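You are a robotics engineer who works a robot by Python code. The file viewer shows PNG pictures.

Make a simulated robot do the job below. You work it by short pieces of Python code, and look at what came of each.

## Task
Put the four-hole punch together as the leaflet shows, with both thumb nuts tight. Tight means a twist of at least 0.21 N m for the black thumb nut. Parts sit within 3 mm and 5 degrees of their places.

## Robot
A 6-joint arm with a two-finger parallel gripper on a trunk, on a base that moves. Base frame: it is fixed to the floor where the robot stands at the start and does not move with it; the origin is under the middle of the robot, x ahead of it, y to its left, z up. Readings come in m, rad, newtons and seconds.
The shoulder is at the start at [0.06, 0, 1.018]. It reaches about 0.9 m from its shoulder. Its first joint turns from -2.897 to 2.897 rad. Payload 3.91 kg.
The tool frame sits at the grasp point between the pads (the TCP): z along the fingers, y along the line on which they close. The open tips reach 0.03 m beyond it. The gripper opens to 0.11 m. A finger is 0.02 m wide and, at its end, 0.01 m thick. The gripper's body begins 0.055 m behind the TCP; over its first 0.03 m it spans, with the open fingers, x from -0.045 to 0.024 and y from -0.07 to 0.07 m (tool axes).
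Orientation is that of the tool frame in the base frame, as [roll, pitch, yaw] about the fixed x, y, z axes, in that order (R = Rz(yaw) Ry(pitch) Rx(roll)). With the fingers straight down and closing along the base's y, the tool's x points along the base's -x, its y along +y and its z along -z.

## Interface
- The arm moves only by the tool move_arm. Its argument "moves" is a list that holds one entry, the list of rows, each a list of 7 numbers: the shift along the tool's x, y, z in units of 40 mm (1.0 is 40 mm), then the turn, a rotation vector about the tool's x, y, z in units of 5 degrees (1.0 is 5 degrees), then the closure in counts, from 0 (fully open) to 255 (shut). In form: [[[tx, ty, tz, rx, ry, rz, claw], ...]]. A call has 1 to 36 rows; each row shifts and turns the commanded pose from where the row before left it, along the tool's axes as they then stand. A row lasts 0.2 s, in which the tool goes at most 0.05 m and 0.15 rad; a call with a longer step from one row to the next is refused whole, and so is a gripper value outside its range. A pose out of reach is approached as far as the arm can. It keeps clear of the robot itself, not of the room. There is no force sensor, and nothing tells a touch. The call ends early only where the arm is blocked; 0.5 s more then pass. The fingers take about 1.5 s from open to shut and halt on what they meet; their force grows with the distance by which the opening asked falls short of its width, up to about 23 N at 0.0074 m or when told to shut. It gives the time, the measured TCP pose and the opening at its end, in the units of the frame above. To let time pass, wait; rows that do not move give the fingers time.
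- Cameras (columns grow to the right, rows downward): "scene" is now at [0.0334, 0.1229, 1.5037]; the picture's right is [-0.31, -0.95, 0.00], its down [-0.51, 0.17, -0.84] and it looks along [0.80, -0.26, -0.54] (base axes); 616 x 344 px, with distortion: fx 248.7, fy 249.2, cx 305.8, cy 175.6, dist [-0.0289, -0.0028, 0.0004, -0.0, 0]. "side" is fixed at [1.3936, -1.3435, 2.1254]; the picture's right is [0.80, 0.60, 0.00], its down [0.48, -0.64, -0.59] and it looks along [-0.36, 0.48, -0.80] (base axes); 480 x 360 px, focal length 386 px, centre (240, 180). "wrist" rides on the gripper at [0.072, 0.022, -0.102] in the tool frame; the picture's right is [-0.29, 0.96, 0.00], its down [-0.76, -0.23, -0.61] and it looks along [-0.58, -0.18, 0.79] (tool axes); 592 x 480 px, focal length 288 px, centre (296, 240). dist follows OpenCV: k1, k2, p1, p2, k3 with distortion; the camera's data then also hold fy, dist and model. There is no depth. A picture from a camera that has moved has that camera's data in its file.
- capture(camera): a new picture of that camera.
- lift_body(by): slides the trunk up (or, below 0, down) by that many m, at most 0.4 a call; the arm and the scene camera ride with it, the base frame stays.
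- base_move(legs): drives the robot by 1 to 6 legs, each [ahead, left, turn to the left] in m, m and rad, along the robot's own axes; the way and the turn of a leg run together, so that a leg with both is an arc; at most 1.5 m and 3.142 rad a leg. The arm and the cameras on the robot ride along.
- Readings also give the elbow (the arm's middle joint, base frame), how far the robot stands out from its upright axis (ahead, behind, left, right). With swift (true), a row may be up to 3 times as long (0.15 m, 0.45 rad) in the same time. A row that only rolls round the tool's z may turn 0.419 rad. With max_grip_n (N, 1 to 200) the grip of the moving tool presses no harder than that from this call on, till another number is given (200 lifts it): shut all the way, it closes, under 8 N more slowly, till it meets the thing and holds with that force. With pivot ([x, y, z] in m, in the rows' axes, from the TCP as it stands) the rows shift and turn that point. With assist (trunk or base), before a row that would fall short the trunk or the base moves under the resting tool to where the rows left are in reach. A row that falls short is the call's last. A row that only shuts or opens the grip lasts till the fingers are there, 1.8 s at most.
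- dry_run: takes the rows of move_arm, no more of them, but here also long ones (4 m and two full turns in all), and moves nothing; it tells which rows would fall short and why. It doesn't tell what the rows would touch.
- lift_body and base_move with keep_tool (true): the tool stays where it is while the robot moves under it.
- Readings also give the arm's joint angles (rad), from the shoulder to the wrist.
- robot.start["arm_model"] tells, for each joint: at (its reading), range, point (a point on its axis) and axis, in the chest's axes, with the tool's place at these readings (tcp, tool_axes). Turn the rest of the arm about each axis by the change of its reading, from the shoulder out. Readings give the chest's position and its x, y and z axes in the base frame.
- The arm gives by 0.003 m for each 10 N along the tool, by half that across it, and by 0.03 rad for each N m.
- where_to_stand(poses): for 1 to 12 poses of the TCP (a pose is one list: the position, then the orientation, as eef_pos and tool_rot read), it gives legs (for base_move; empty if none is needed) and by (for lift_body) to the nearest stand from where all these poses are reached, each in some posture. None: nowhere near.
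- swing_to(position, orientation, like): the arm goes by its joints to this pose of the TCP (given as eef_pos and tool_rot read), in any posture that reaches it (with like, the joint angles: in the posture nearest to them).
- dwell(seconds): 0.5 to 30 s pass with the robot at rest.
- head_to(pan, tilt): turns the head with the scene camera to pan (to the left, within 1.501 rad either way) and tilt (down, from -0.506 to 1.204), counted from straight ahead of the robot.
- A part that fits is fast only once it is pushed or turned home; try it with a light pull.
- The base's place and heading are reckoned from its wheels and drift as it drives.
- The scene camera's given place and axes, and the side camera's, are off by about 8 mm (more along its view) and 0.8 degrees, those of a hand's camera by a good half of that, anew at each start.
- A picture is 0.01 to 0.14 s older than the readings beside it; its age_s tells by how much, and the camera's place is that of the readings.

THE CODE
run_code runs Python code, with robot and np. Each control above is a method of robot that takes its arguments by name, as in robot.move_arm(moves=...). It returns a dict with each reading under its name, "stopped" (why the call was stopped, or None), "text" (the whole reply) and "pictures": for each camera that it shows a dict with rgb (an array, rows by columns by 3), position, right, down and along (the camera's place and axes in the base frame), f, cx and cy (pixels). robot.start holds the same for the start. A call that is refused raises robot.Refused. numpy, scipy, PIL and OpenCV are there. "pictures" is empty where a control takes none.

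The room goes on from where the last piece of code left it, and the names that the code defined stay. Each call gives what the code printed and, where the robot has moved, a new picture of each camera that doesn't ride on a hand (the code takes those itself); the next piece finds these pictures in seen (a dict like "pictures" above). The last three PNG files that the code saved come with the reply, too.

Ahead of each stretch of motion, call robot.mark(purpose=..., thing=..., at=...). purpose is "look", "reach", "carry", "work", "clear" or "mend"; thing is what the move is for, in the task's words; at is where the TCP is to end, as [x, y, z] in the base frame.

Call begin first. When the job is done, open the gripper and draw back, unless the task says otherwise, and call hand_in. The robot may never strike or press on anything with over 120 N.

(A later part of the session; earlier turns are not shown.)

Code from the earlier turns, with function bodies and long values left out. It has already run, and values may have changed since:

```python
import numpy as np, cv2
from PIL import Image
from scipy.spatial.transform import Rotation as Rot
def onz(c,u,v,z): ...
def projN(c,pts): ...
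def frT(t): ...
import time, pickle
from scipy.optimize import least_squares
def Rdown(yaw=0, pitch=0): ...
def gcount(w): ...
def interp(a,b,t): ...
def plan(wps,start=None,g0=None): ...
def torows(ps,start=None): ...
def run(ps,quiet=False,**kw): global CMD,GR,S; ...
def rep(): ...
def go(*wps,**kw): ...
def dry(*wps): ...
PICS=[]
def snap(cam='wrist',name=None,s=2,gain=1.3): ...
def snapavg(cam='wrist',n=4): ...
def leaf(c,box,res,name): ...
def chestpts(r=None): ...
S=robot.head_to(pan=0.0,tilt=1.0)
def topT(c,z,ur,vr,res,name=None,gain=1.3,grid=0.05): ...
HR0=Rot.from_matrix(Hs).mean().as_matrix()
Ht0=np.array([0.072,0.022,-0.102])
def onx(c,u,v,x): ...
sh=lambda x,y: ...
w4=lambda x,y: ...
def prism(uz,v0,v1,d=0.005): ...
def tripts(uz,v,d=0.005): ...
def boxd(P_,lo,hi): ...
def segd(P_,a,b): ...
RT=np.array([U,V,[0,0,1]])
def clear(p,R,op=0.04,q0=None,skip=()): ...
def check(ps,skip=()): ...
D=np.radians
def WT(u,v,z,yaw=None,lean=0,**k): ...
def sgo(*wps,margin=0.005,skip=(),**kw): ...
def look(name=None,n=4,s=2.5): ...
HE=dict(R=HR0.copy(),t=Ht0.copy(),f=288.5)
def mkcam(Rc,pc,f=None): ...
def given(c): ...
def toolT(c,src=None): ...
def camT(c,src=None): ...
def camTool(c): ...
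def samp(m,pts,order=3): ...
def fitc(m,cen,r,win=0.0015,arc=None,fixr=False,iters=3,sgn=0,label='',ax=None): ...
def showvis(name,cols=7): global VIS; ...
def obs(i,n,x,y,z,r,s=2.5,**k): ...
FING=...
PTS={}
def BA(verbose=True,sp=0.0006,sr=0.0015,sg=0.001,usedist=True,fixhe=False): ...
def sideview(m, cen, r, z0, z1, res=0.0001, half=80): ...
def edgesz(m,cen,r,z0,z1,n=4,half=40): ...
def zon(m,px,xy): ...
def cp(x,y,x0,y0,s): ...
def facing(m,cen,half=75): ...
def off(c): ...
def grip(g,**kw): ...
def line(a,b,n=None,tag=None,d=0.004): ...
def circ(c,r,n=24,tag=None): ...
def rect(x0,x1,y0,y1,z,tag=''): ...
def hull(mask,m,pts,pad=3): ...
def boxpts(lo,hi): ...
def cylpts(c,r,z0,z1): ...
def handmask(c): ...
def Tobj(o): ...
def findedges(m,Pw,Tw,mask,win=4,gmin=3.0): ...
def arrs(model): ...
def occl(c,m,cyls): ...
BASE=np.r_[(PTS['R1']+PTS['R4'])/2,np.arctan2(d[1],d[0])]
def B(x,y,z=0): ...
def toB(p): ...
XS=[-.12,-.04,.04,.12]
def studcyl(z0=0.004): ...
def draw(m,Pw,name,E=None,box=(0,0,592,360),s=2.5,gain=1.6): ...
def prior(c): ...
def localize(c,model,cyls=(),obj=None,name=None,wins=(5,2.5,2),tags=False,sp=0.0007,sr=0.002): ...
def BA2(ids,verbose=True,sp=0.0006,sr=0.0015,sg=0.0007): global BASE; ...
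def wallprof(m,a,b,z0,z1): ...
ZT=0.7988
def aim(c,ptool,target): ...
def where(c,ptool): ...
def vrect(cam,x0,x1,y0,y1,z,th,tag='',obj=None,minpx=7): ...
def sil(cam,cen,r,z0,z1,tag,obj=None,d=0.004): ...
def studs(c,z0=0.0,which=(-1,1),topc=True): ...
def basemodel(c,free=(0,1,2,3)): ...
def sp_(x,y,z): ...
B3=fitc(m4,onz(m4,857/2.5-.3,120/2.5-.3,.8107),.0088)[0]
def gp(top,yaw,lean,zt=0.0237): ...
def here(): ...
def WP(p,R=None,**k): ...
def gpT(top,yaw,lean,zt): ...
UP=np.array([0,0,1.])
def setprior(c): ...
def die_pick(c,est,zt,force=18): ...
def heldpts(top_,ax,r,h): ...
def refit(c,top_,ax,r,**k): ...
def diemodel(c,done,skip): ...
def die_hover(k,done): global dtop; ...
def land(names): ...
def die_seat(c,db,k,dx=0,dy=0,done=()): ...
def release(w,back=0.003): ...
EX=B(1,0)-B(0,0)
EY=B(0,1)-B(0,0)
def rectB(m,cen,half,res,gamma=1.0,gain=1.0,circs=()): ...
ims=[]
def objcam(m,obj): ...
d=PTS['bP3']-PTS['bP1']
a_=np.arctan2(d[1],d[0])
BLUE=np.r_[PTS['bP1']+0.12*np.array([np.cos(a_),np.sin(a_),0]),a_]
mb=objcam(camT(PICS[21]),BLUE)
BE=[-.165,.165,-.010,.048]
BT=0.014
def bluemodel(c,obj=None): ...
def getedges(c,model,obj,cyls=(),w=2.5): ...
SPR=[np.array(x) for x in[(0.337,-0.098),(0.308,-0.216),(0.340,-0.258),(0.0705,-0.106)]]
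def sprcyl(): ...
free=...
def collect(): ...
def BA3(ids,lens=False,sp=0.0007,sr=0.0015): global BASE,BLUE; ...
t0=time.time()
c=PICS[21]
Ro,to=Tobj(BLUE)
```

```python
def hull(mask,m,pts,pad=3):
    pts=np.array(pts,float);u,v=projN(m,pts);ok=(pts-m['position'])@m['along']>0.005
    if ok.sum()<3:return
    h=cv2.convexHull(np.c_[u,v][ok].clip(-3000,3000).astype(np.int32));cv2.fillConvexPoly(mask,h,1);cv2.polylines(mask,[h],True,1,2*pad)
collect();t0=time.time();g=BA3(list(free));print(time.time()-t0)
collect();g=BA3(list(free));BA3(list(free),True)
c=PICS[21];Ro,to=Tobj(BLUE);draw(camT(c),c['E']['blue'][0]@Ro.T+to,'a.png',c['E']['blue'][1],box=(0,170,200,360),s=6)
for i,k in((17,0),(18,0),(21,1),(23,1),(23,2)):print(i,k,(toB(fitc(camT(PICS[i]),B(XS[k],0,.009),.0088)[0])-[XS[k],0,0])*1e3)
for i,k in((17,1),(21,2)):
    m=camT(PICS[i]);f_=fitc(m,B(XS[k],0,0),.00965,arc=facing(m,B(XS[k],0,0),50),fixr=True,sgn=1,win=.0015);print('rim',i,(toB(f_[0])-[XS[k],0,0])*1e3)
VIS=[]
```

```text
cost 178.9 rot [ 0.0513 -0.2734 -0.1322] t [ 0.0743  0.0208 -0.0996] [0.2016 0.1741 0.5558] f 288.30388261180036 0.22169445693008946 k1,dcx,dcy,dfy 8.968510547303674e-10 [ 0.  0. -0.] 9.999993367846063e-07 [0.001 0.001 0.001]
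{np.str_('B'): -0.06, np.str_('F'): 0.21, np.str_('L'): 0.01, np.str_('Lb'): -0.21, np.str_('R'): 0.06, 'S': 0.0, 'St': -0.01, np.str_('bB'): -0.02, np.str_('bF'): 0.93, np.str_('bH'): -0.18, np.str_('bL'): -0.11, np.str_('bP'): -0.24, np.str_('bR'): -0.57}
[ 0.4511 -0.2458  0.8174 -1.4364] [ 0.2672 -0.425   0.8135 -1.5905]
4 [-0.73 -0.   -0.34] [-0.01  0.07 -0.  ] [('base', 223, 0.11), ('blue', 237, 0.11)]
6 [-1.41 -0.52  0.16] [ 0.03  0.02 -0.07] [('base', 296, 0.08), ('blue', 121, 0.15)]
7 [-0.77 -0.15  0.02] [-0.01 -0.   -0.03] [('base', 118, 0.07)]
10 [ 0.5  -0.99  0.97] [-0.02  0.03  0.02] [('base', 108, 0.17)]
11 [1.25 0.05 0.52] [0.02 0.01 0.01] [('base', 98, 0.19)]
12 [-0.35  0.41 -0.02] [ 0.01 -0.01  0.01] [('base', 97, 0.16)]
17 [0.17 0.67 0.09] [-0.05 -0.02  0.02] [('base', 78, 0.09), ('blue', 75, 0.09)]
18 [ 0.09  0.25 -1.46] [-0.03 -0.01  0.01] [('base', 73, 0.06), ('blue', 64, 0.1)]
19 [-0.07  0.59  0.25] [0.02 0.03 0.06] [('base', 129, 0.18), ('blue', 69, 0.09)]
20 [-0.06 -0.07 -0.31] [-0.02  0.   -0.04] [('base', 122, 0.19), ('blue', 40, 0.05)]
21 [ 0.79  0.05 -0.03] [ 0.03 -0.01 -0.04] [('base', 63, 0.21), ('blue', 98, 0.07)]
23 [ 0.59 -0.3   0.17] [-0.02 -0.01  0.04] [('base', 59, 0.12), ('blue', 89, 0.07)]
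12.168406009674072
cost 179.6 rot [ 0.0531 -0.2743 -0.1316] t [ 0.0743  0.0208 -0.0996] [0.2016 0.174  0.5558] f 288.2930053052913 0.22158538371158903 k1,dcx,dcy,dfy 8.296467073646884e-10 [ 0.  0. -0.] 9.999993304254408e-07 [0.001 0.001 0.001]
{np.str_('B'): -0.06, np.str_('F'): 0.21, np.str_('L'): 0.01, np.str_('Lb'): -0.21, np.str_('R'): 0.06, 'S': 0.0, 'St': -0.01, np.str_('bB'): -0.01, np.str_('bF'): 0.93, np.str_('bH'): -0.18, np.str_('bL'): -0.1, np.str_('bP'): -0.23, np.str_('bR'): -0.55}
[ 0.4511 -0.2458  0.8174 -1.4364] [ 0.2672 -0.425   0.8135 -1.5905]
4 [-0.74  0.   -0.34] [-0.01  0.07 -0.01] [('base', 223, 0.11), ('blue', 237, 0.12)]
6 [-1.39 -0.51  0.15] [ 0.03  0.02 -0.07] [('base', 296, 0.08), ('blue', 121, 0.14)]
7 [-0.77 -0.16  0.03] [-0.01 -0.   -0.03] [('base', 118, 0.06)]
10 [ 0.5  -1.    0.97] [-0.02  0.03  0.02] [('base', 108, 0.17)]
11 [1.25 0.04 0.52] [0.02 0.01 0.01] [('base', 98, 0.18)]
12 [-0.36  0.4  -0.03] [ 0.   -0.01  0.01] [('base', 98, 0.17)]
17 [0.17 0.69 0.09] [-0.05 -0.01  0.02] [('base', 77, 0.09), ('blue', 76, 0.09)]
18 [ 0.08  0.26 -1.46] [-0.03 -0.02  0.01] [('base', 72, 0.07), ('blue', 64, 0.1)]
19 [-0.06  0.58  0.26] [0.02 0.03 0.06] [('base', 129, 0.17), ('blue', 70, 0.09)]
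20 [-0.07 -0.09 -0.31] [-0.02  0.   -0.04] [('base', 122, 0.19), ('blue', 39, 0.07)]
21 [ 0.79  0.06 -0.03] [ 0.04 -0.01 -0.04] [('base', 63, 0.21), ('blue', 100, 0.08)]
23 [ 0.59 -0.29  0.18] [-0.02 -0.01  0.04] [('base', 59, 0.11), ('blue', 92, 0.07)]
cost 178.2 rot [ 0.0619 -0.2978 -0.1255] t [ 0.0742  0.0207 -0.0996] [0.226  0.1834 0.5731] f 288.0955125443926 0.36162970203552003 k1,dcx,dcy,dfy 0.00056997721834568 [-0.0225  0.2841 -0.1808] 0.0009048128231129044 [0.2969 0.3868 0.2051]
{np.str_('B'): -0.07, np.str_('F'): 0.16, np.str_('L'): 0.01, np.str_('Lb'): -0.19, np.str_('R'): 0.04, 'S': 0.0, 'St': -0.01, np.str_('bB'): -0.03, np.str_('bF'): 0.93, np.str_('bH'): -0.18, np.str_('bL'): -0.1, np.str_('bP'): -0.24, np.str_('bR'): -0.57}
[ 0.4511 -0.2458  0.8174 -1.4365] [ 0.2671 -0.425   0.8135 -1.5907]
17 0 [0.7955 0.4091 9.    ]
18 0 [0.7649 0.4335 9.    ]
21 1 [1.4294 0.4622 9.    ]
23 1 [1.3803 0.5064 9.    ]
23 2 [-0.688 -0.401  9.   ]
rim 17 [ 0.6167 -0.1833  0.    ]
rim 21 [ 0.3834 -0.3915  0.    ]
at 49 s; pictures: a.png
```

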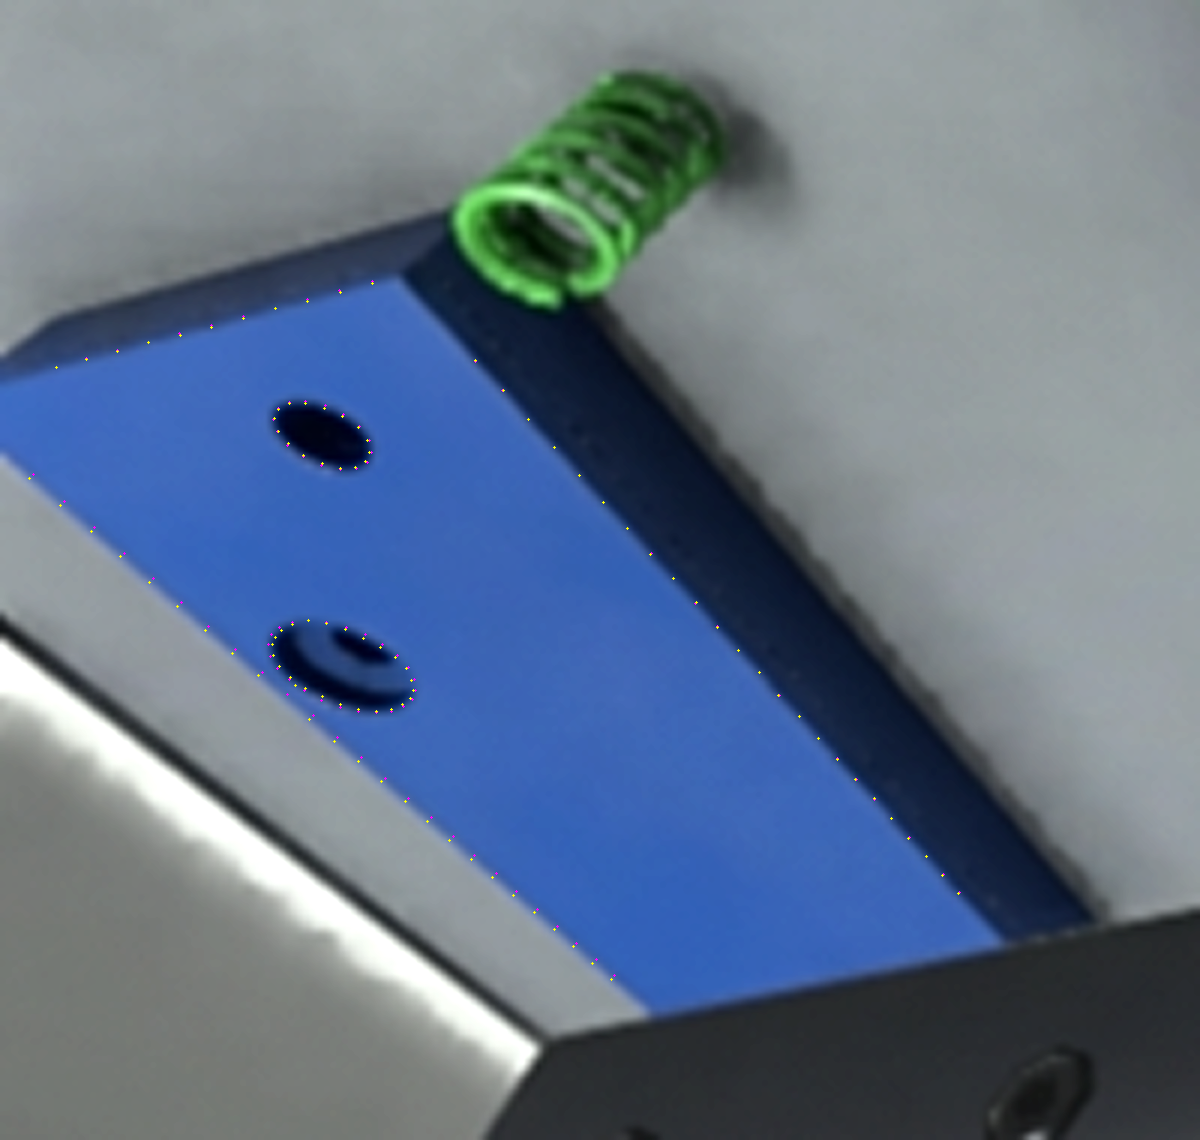

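```python
BE=[-.1649,.1649,-.0109,.048]
def bluemodel(c,obj=None):
    obj=BLUE if obj is None else obj
    M=vrect(camT(c),*BE,0,BT,'b',obj=obj,minpx=6);M=[x for x in M if not x[2].endswith('b')]
    for x in XS:M+=circ((x,0,0),.00767,tag='bP')
    for s in(-1,1):M+=circ((s*.15,.025,0),.0045,16,tag='bH')
    return M
def rebase(M,obj):
    Ro,to=Tobj(obj);Rb,tb=Tobj(BASE);return [(Rb.T@(Ro@p+to-tb),Rb.T@Ro@t,g) for p,t,g in M]
def loc2(c,done,k):
    c['ref']=prior(c)
    return localize(c,diemodel(c,done,k)+rebase(bluemodel(c),BLUE),sprcyl()+[cylpts(B(XS[j],0),.0095,BASE[2],BASE[2]+.009) for j in done])
grip(gcount(0.03))
c=look();m=loc2(c,[0,1],2)
f_=fitc(m,B(.04,0,.009),.0088,win=.003);print('die3',(toB(f_[0])-[.04,0,0])*1e3,f_[1:]);VIS=[]
draw(m,np.array([B(*a) for a,b,t in circ((XS[2],0,0),.0097,48)+circ((XS[2],0,0.009),.009)]),'a.png',box=(255,165,345,245),s=12,gain=2.2)
```

```text
t 50.1 T [ 0.4555 -0.2831  0.8515] err mm [ 0.2  2.6 -1.4] rot deg [-0.14  0.12 -0.05] open 0.0303 q [-0.168, 1.267, 0.0, 0.937, -0.002, 0.939, 1.742] chestz 1.1412
pic 26
loc 26 n 154 med 0.1 tool [ 0.4567 -0.2837  0.8514] d prior [ 1.41  0.01 -0.03] [-0.02  0.    0.02] sd [0.06 0.18 0.12]
die3 [0.1659 0.3284 9.    ] (np.float64(0.008878775944098792), array([299.6914, 212.3149]), 0.053994365375427414)
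at 50 s; pictures: scene, side, a.png
```

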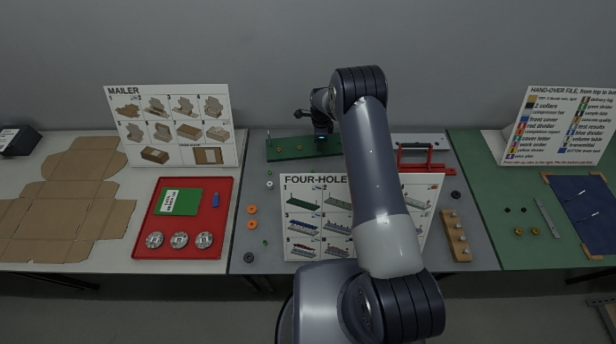

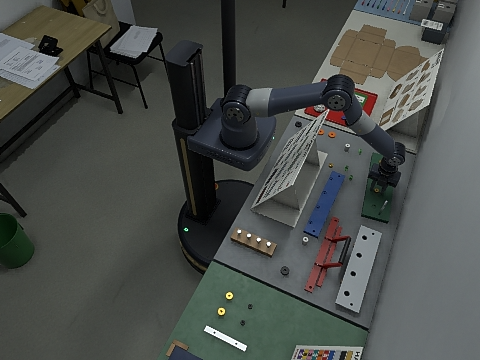

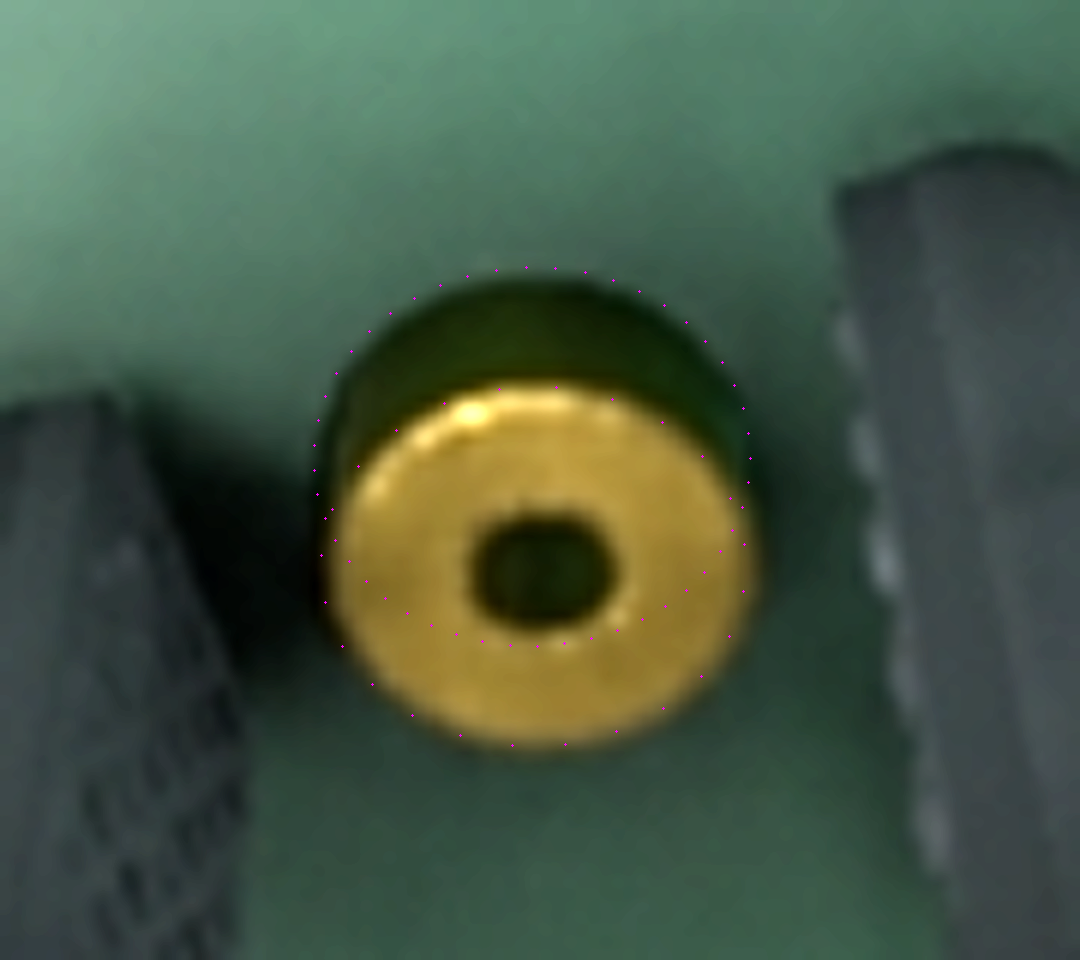

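```python
h=here();p,R=gpT(B3,0,-8,0.023)
robot.mark(purpose='reach',thing='brass die',at=list(frT(p)))
sgo(WP(h+0.055*UP,r=0.03,step=0.03),WP([0.385,-0.25,0.925],Rdown(D(-25),D(-4))))
c=look('a.png');c['ref']=prior(c)
m=localize(c,basemodel(c,(3,))+rebase(bluemodel(c),BLUE),sprcyl(),tags=True)
for k in range(3):
    f_=fitc(m,B(XS[k],0,.009),.0088,label='die%d'%k);print(k,(toB(f_[0])-[XS[k],0,0])*1e3,f_[1:])
showvis('b.png')
ps=plan([WP([0.29,-0.228,0.895],R,r=0.03),WP(p+[0.001,-0.001,0.028],step=0.02)]);check(ps)
```

```text
11 rows; ik err 0.0 {'leaf': ('fore', 0.115), 'mailer': ('cam', 0.202), 'wall': ('body2', 0.068), 'stud': ('body', 0.057)} elbow min 0.96 J6 min 0.95 J7 0.64 1.74
t 52.8 T [ 0.3841 -0.2476  0.9248] err mm [-0.9  2.4 -0.2] rot deg [-0.01 -0.16 -0.19] open 0.0303 q [-0.239, 1.016, 0.0, 1.215, 0.052, 0.963, 0.651] chestz 1.1412
pic 27
loc 27 n 301 med 0.13 tool [ 0.3847 -0.2485  0.9253] d prior [ 0.16 -0.65  0.62] [-0.02 -0.01  0.  ] sd [0.15 0.12 0.07]
{np.str_('B'): (41, 0.04), np.str_('F'): (32, -0.15), np.str_('Fb'): (35, 0.23), np.str_('L'): (8, 0.03), np.str_('R4'): (6, 0.07), np.str_('S-1a'): (7, 0.11), np.str_('S-1b'): (5, 0.22), np.str_('bF'): (57, 0.0), np.str_('bH'): (32, -0.15), np.str_('bL'): (1, 0.0), np.str_('bP'): (72, -0.04), np.str_('bR'): (5, 0.09)}
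0 [ 0.8857 -0.4852  9.    ] (np.float64(0.008862186912808401), array([496.0399,  97.0651]), 0.0679569544954281)
1 [ 1.0579 -0.3194  9.    ] (np.float64(0.00907529578168809), array([394.6993, 186.7605]), 0.05237868436343881)
2 [ 0.162  -0.4109  9.    ] (np.float64(0.009158891132333969), array([322.173 , 250.6084]), 0.10729199936433809)
7 rows; ik err 0.0 {'leaf': ('cam', 0.023), 'mailer': ('body', 0.219), 'wall': ('body2', 0.14), 'stud': ('body', 0.123)} elbow min 1.26 J6 min 0.67 J7 0.3 0.59
at 53 s; pictures: scene, side, a.png, b.png
```

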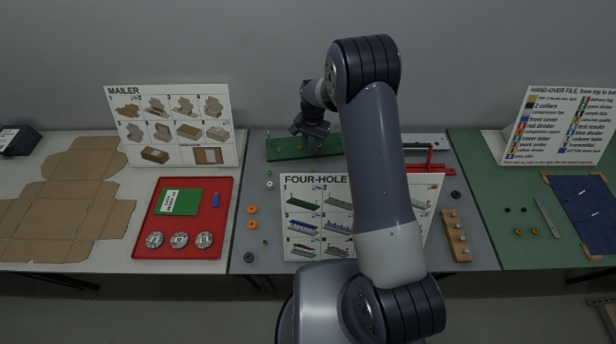

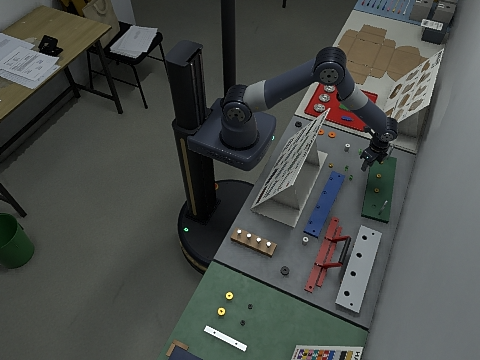

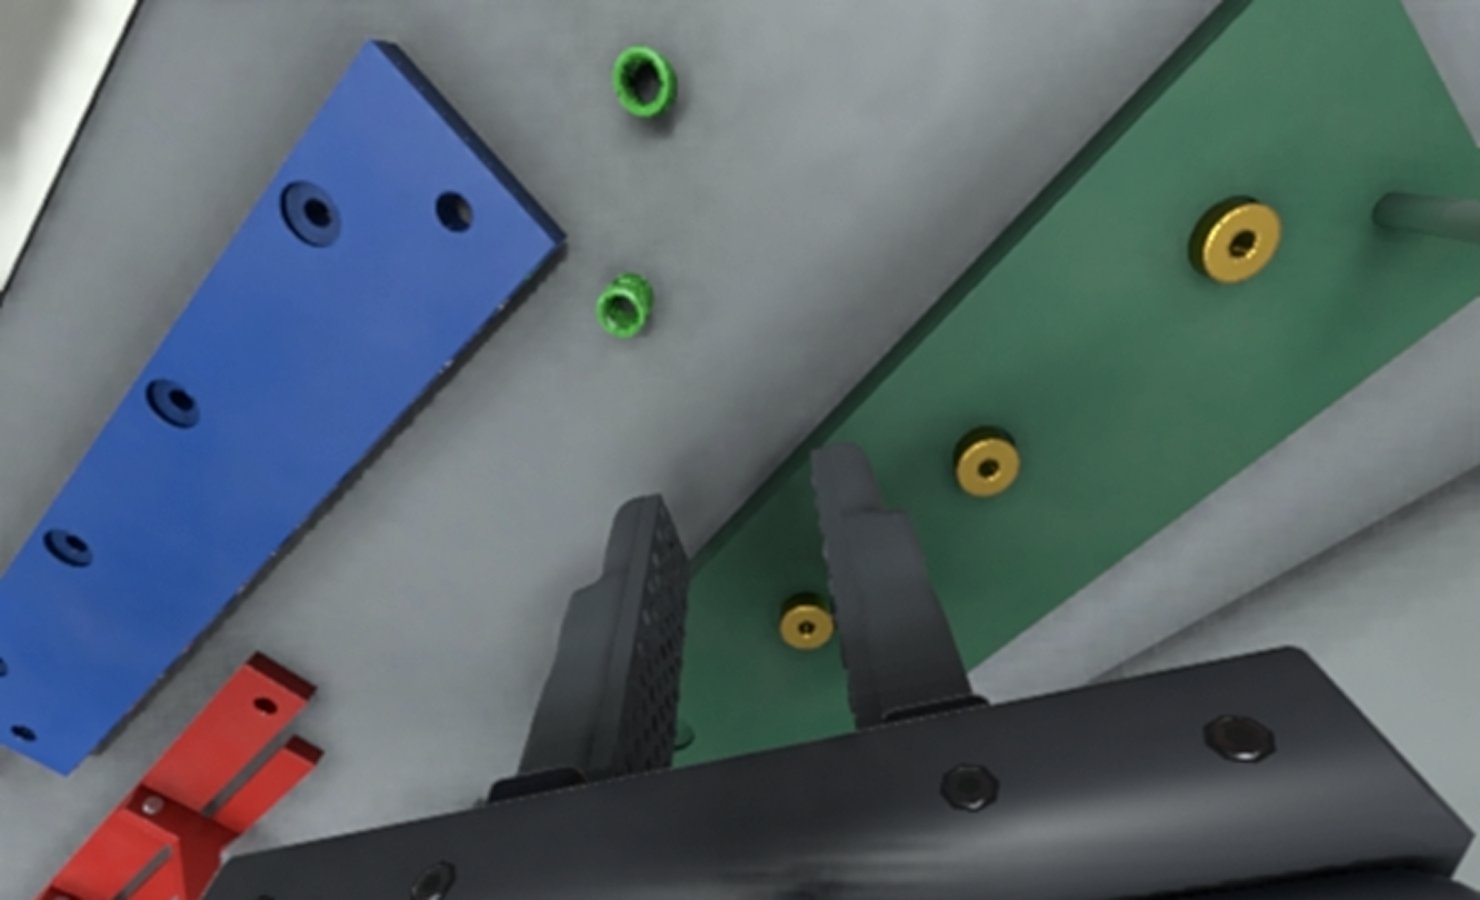

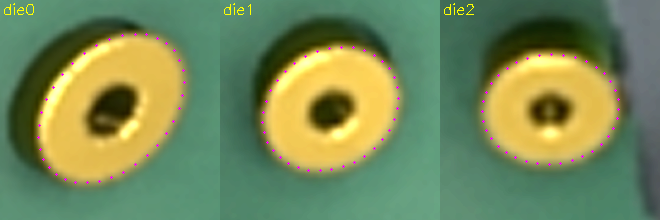

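```python
run(ps)
c=look('a.png');c['ref']=prior(c)
m=localize(c,rebase(bluemodel(c),BLUE),sprcyl(),tags=True)
f_=fitc(m,B3,.0088,win=.003,label='B3');print(f_);showvis('b.png')
```

```text
t 54.4 T [ 0.2497 -0.2262  0.862 ] err mm [1.2 2.6 0.5] rot deg [-0.17  0.11 -0.35] open 0.0303 q [-0.367, 0.988, 0.0, 1.611, 0.079, 0.677, 0.312] chestz 1.1412
pic 28
loc 28 n 134 med 0.08 tool [ 0.2486 -0.2281  0.8616] d prior [-1.25 -1.5  -0.24] [-0.    0.01 -0.02] sd [0.21 0.21 0.39]
{np.str_('bB'): (22, 0.01), np.str_('bF'): (44, -0.01), np.str_('bL'): (5, -0.14), np.str_('bP'): (63, 0.08)}
(array([ 0.2439, -0.227 ,  0.8107]), np.float64(0.00884207377408601), array([301.1118, 188.9119]), 0.12276433823284474)
at 54 s; pictures: scene, side, a.png, b.png
```

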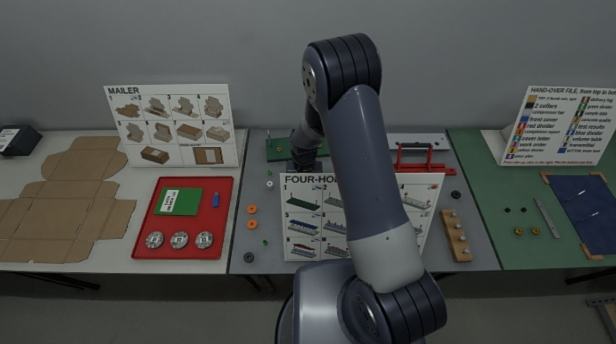

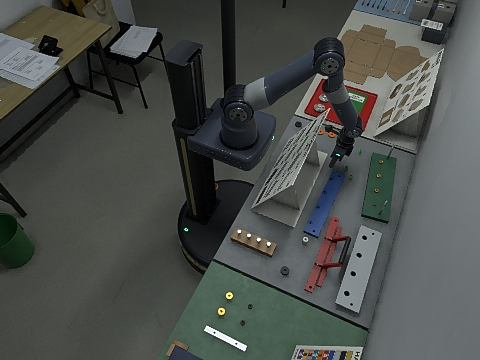

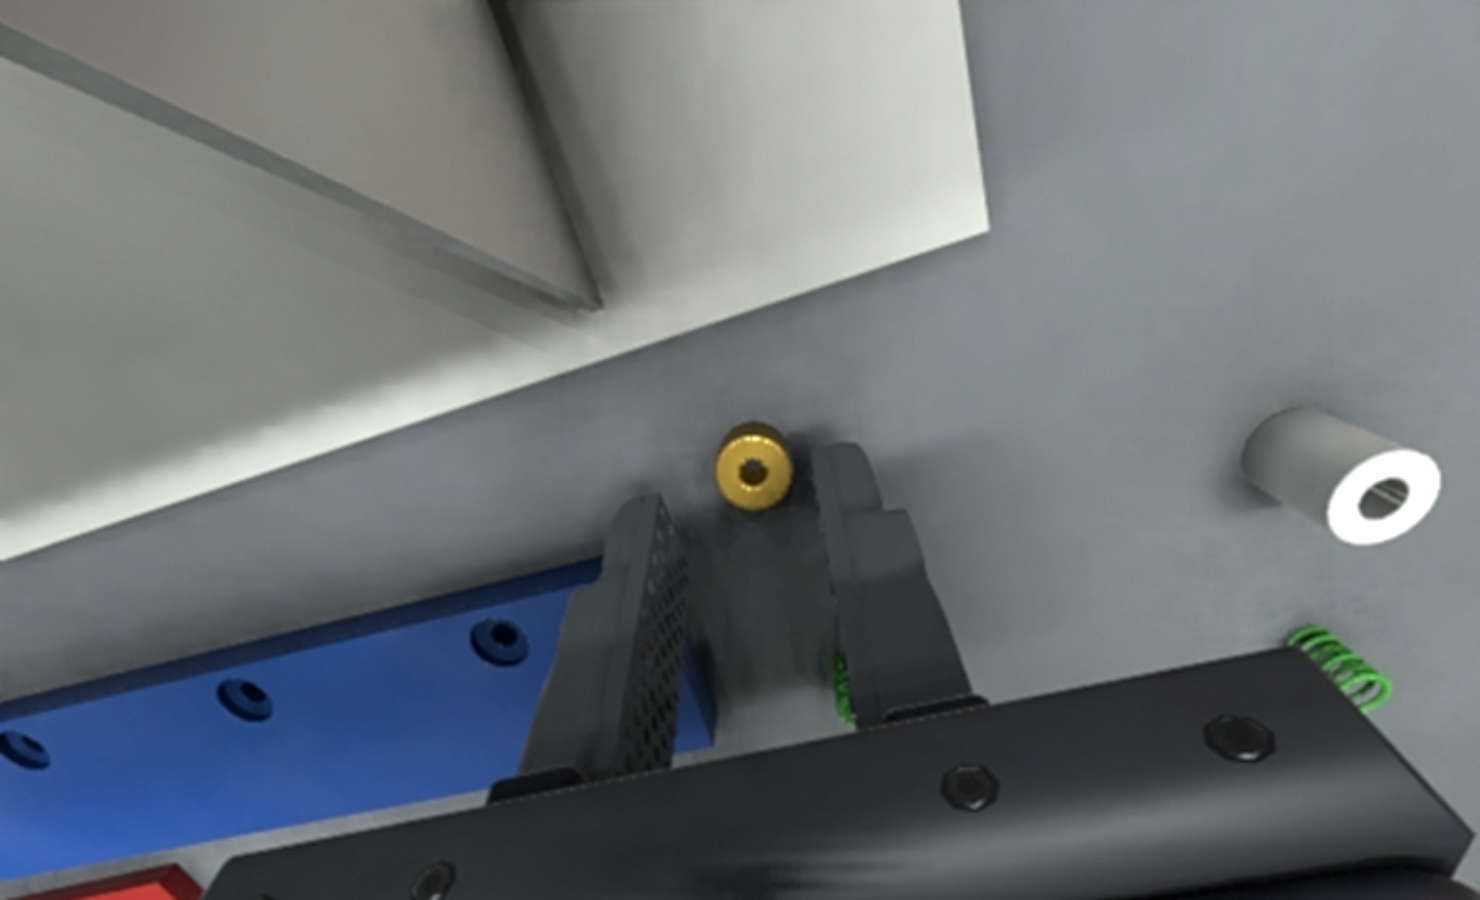

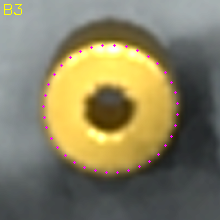

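```python
b=f_[0];sgo(WP(aim(c,[0,0,0.0238],b),step=0.012));grip(255,max_grip_n=22)
c=look();c['ref']=prior(c);m=localize(c,rebase(bluemodel(c),BLUE),sprcyl())
b2=fitc(m,b,.003,label='held')[0];p,R=toolT(c);dtop=R.T@(b2-p);dax=R.T@UP;print('in hand',dtop,dax,b2-b)
h=here();db=dtop-dax*.012;R=Rdown(D(110),D(-8))
tg=B(XS[3],0,0.005)-RT@R@db+[-.0005,-.002,0]
robot.mark(purpose='carry',thing='brass die',at=list(frT(tg)))
sgo(WP(h+[0.004,0,0.05],r=0.025,step=0.03),WP([0.33,-0.25,0.905],Rdown(D(15),D(-8)),r=0.04),WP(tg+[-0.004,0.003,0.045],R,r=0.02),WP(tg,step=0.018))
c=look('a.png');c['held']=heldpts(dtop,dax,.0095,.012);m=loc2(c,[0,1,2],3)
dtop=refit(c,dtop,dax,.003);db=dtop-dax*.012
print('die bottom vs pocket',(toB(where(c,db))-[XS[3],0,0])*1e3,'top in hand',dtop,refit(c,dtop,dax,.0088,fixr=True))
f_=fitc(m,B(.12,0,0),.00965,arc=facing(m,B(.12,0,0),50),fixr=True,sgn=1,win=.0015);print('rim',(toB(f_[0])-[.12,0,0])*1e3,f_[3]);showvis('b.png')
```

```text
3 rows; ik err 0.0 {'leaf': ('f', 0.017), 'mailer': ('body', 0.22), 'wall': ('wrist', 0.26), 'stud': ('body2', 0.165)} elbow min 1.61 J6 min 0.62 J7 0.29 0.3
t 55.3 T [ 0.2474 -0.225   0.8337] err mm [ 0.1  2.7 -0.4] rot deg [-0.42  0.17 -0.2 ] open 0.0303 q [-0.372, 1.056, 0.0, 1.593, 0.086, 0.628, 0.311] chestz 1.1412
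t 56.3 T [ 0.2465 -0.2251  0.8333] err mm [-0.7  2.6 -0.8] rot deg [-0.15  0.28  0.05] open 0.0163 q [-0.37, 1.058, 0.0, 1.595, 0.091, 0.625, 0.297] chestz 1.1412
pic 29
loc 29 n 101 med 0.09 tool [ 0.2469 -0.2265  0.8337] d prior [-0.28 -0.76  0.43] [-0.02 -0.   -0.05] sd [0.23 0.29 0.39]
in hand [0.0001 0.0001 0.0233] [ 0.144  -0.0014 -0.9896] [-0.0005  0.0005  0.    ]
18 rows; ik err 0.0 {'leaf': ('cam', 0.021), 'mailer': ('body', 0.223), 'wall': ('body2', 0.055), 'stud': ('body', 0.017)} elbow min 0.98 J6 min 0.65 J7 -1.74 0.3
t 60.3 T [ 0.4651 -0.3621  0.8568] err mm [-0.6  1.5 -0.7] rot deg [-0.24  0.03 -0.27] open 0.0163 q [-0.084, 1.243, 0.0, 0.977, -0.178, 0.895, -1.719] chestz 1.1412
pic 30
loc 30 n 128 med 0.1 tool [ 0.4657 -0.3627  0.8581] d prior [ 0.41 -0.75  0.53] [-0.    0.07  0.08] sd [0.05 0.08 0.11]
die bottom vs pocket [ 0.9393 -0.51    5.6299] top in hand [-0.     -0.0001  0.0232] [-0.0001 -0.0002  0.0232]
rim [-0.2014  0.0404  0.    ] 0.05155365095553706
at 60 s; pictures: scene, side, a.png, b.png
```

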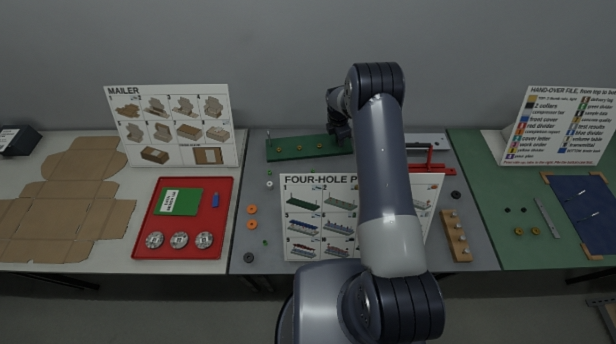

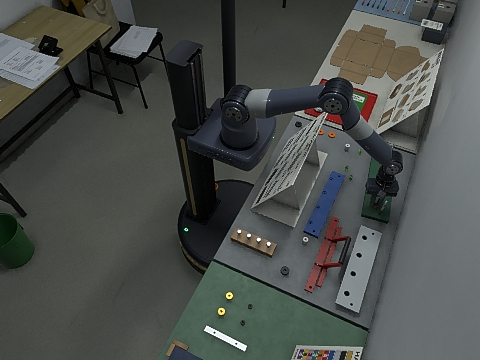

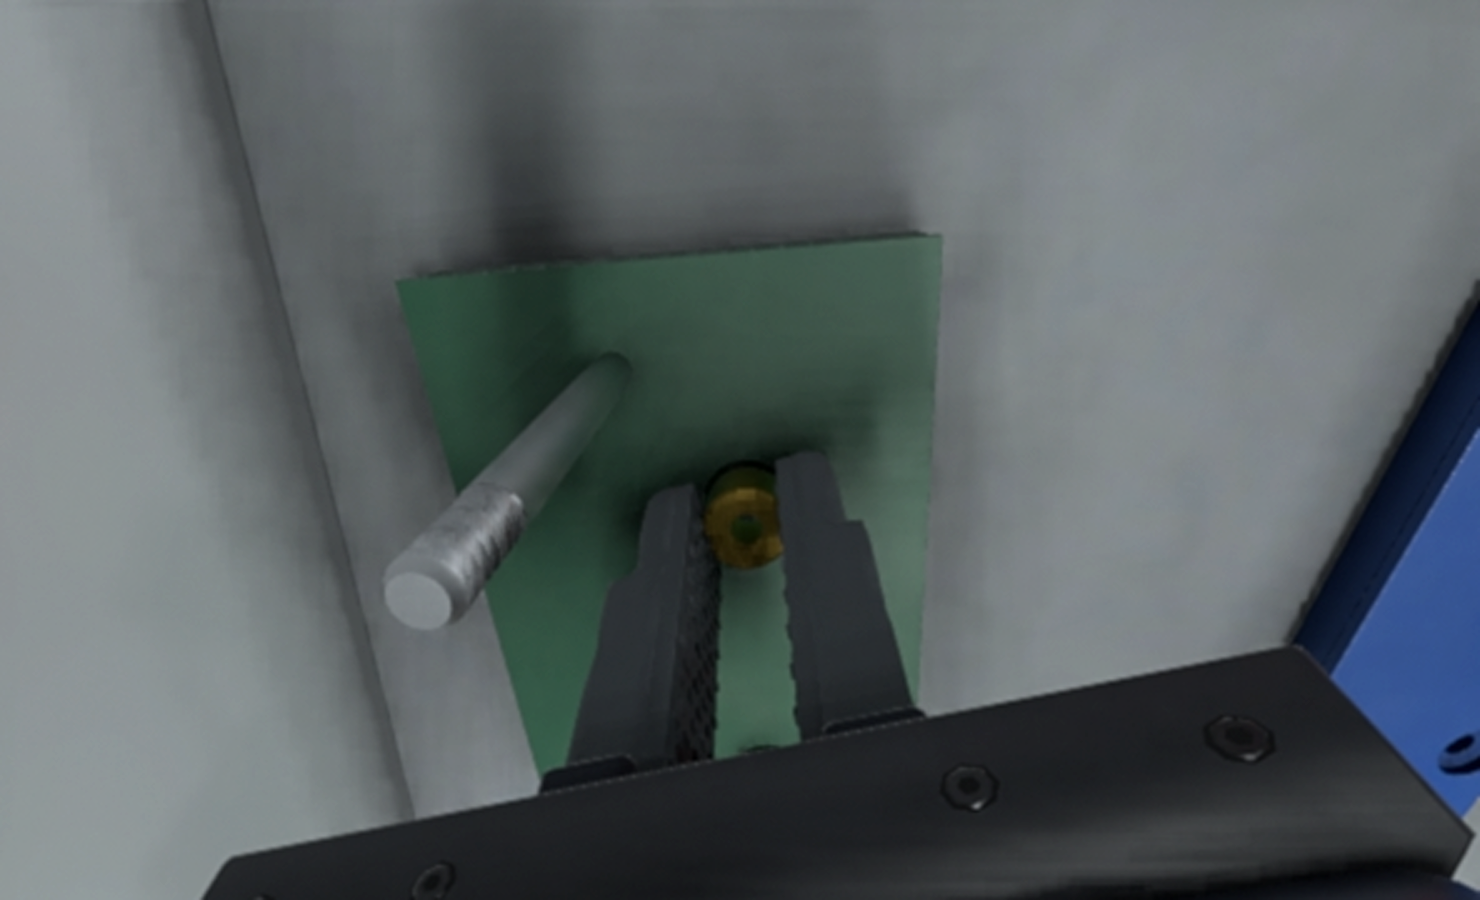

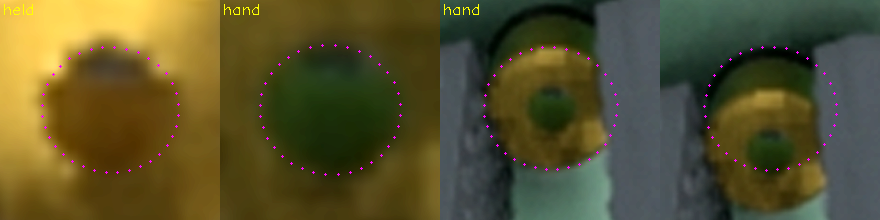

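```python
sgo(WP(aim(c,db,B(.12,0,0.001)),step=0.004))
c=look();c['held']=heldpts(dtop,dax,.0095,.012);m=loc2(c,[0,1,2],3)
e=(toB(where(c,db))-[XS[3],0,0])*1e3;print('die bottom vs pocket',e)
if np.hypot(*e[:2])<0.9:
    t2=aim(c,db,B(.12,0,-0.0035));t1=aim(c,db,B(.12,0,0.0003))
    robot.mark(purpose='work',thing='brass die',at=list(frT(t2)))
    sgo(WP(t1),WP(t2,step=0.002),WP(t2-0.002*UP))
    c=look();c['held']=heldpts(dtop,dax,.0095,.012);m=loc2(c,[0,1,2],3)
    print('die bottom vs pocket',(toB(where(c,db))-[XS[3],0,0])*1e3,'top in hand',refit(c,dtop,dax,.003),'cmd-act',off(c)*1e3)
draw(m,np.array([B(*a) for a,b,t in circ((XS[3],0,0),.0097,48)+circ((XS[3],0,0.0085),.009)]),'a.png',box=(255,165,345,245),s=10,gain=2.5);VIS=[]
```

```text
2 rows; ik err 0.0 {'leaf': ('fore', 0.11), 'mailer': ('body2', 0.31), 'wall': ('body2', 0.055), 'stud': ('body', 0.017)} elbow min 0.98 J6 min 0.89 J7 -1.73 -1.73
t 61.0 T [ 0.465  -0.36    0.8533] err mm [-1.1  2.6  0.5] rot deg [-0.14  0.09 -0.38] open 0.0163 q [-0.084, 1.253, 0.0, 0.972, -0.178, 0.89, -1.719] chestz 1.1412
pic 31
loc 31 n 89 med 0.12 tool [ 0.4656 -0.3603  0.8528] d prior [ 0.44  0.23 -0.43] [-0.08  0.05  0.02] sd [0.07 0.16 0.11]
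die bottom vs pocket [-1.3767 -0.3907  0.3049]
at 61 s; pictures: scene, side, a.png
```

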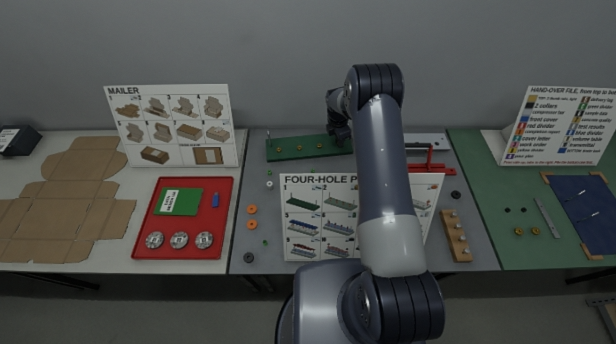

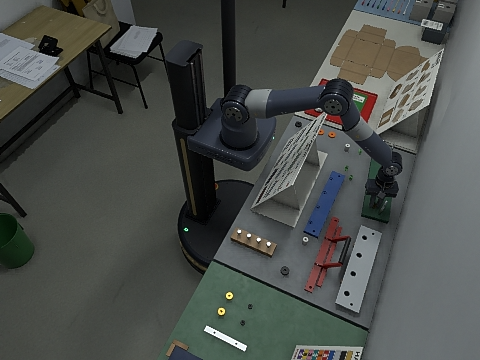

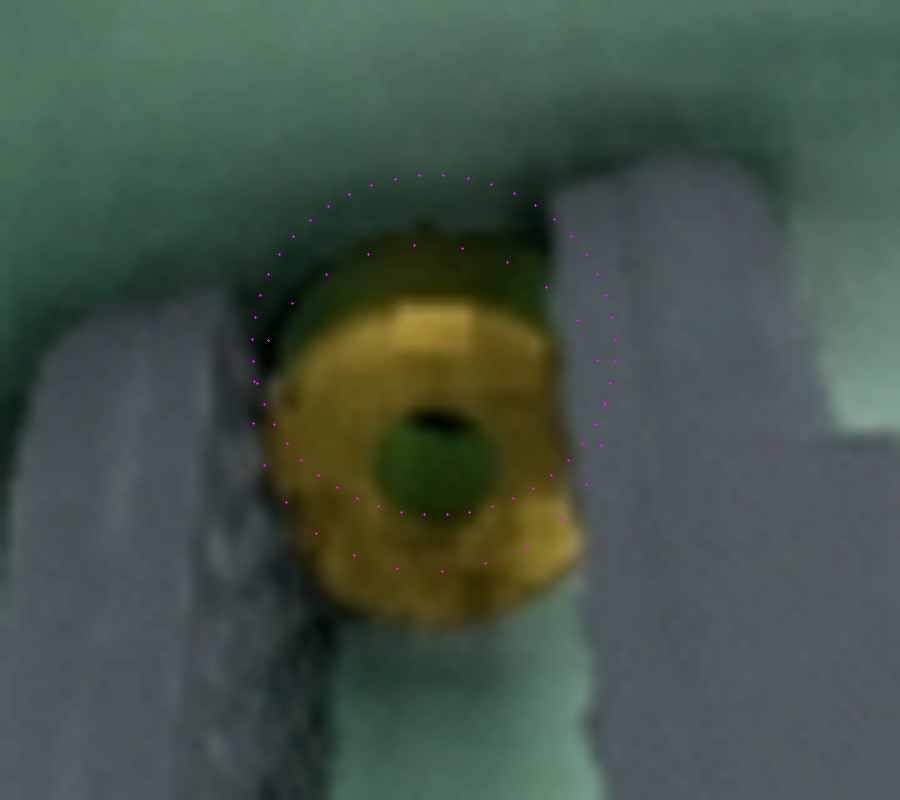

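```python
print(S['text'])
p_a=toB(toolT(c)[0])
sgo(WP(here()+0.0005*EX+0.0002*EY+0.0005*UP));print(S['text'])
c=look();c['held']=heldpts(dtop,dax,.0095,.012);m=loc2(c,[0,1,2],3)
e=(toB(where(c,db))-[XS[3],0,0])*1e3;print('die bottom vs pocket',e,'moved',(toB(toolT(c)[0])-p_a)*1e3)
```

```text
time_s: 61.0
eef_pos: [1.3079, -0.3451, 0.8533]
tool_rot: [3.139, -0.141, -1.033]
opening: 0.0163
joint angles: [-0.084, 1.253, 0.0, 0.972, -0.178, 0.89, -1.719]
elbow: [1.0509, -0.3904, 1.2855]
joints allow a turn about the tool's z of: [4.712, -1.222]
trunk travel left (down, up): [-0.582, 0.008]
robot x, y, heading: [0.6731, -0.4968, 0.195]
stands out: [0.711, 0.296, 0.296, 0.296]
chest position: [0.674, -0.4941, 1.1412]
chest axes: [[0.9804, 0.1972, -0.0013], [-0.1972, 0.9804, -0.0006], [0.0012, 0.0008, 1.0]]
head pan, tilt: [0.002, 1.0]
1 rows; ik err 0.0 {'leaf': ('fore', 0.11), 'mailer': ('wrist', 0.31), 'wall': ('body2', 0.054), 'stud': ('body', 0.017)} elbow min 0.98 J6 min 0.89 J7 -1.73 -1.73
t 61.3 T [ 0.4651 -0.36    0.8534] err mm [-1.2  3.   0.1] rot deg [-0.14  0.09 -0.38] open 0.0163 q [-0.084, 1.253, 0.0, 0.972, -0.178, 0.89, -1.719] chestz 1.1412
time_s: 61.3
eef_pos: [1.308, -0.3451, 0.8534]
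tool_rot: [3.139, -0.141, -1.033]
opening: 0.0163
joint angles: [-0.084, 1.253, 0.0, 0.972, -0.178, 0.89, -1.719]
elbow: [1.0509, -0.3904, 1.2855]
joints allow a turn about the tool's z of: [4.712, -1.222]
trunk travel left (down, up): [-0.582, 0.008]
robot x, y, heading: [0.6731, -0.4968, 0.195]
stands out: [0.712, 0.296, 0.296, 0.296]
chest position: [0.6739, -0.4941, 1.1412]
chest axes: [[0.9804, 0.1972, -0.0013], [-0.1972, 0.9804, -0.0006], [0.0012, 0.0008, 1.0]]
head pan, tilt: [0.002, 1.0]
pic 32
loc 32 n 87 med 0.09 tool [ 0.4655 -0.36    0.853 ] d prior [ 0.3   0.56 -0.37] [ 0.   -0.04  0.02] sd [0.07 0.15 0.11]
die bottom vs pocket [-1.7226 -0.3055  0.4984] moved [-0.3035  0.0199  0.1962]
at 61 s; pictures: scene, side
```

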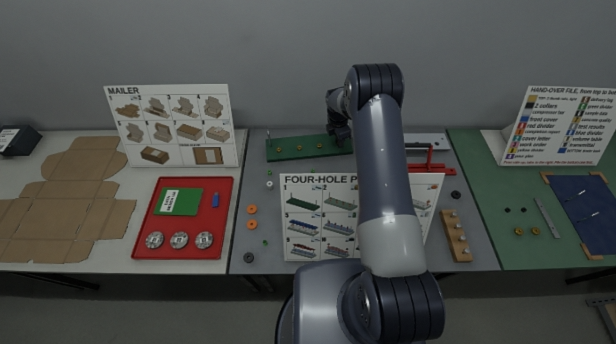

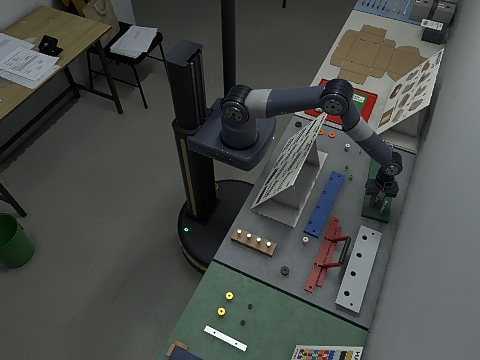

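```python
def meas4():
    global c,m
    c=look();c['held']=heldpts(dtop,dax,.0095,.012);m=loc2(c,[0,1,2],3)
    e=(toB(where(c,db))-[XS[3],0,0]);print('die bottom vs pocket',e*1e3);return e
m=localize(c,diemodel(c,[0,1,2],3)+rebase(bluemodel(c),BLUE),tags=True,name='b.png')
sgo(WP(here()+0.0008*EX+0.0001*EY));e=meas4()
if np.hypot(*e[:2])<0.0006:
    t2=here()-(e[2]+0.0035)*UP
    robot.mark(purpose='work',thing='brass die',at=list(frT(t2)))
    sgo(WP(t2,step=0.002),WP(t2-0.002*UP));e=meas4();print(refit(c,dtop,dax,.003))
draw(m,np.array([B(*a) for a,b,t in circ((XS[3],0,0),.0097,48)+circ((XS[3],0,0.0085),.009)]),'a.png',box=(255,165,345,245),s=10,gain=2.5);VIS=[]
```

```text
loc 32 n 89 med 0.1 tool [ 0.4655 -0.36    0.853 ] d prior [ 0.3   0.58 -0.37] [-0.   -0.04  0.02] sd [0.07 0.15 0.11]
{np.str_('B'): (31, -0.01), np.str_('F'): (24, -0.04), np.str_('S1a'): (1, -1.36), np.str_('S1b'): (9, 0.07), np.str_('St1'): (7, 0.04), np.str_('bB'): (13, 0.0), np.str_('bP'): (4, 0.34)}
1 rows; ik err 0.0 {'leaf': ('fore', 0.11), 'mailer': ('wrist', 0.311), 'wall': ('body2', 0.054), 'stud': ('body', 0.016)} elbow min 0.97 J6 min 0.89 J7 -1.73 -1.73
t 62.1 T [ 0.4671 -0.3603  0.8521] err mm [ 0.6  3.5 -1.2] rot deg [-0.07  0.07 -0.14] open 0.0163 q [-0.082, 1.253, 0.0, 0.969, -0.175, 0.892, -1.723] chestz 1.1412
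pic 33
loc 33 n 123 med 0.12 tool [ 0.4667 -0.363   0.8533] d prior [-0.26 -1.92  0.63] [-0.04  0.08 -0.01] sd [0.05 0.08 0.11]
die bottom vs pocket [1.2981 0.4437 0.8585]
at 62 s; pictures: scene, side, b.png, a.png
```

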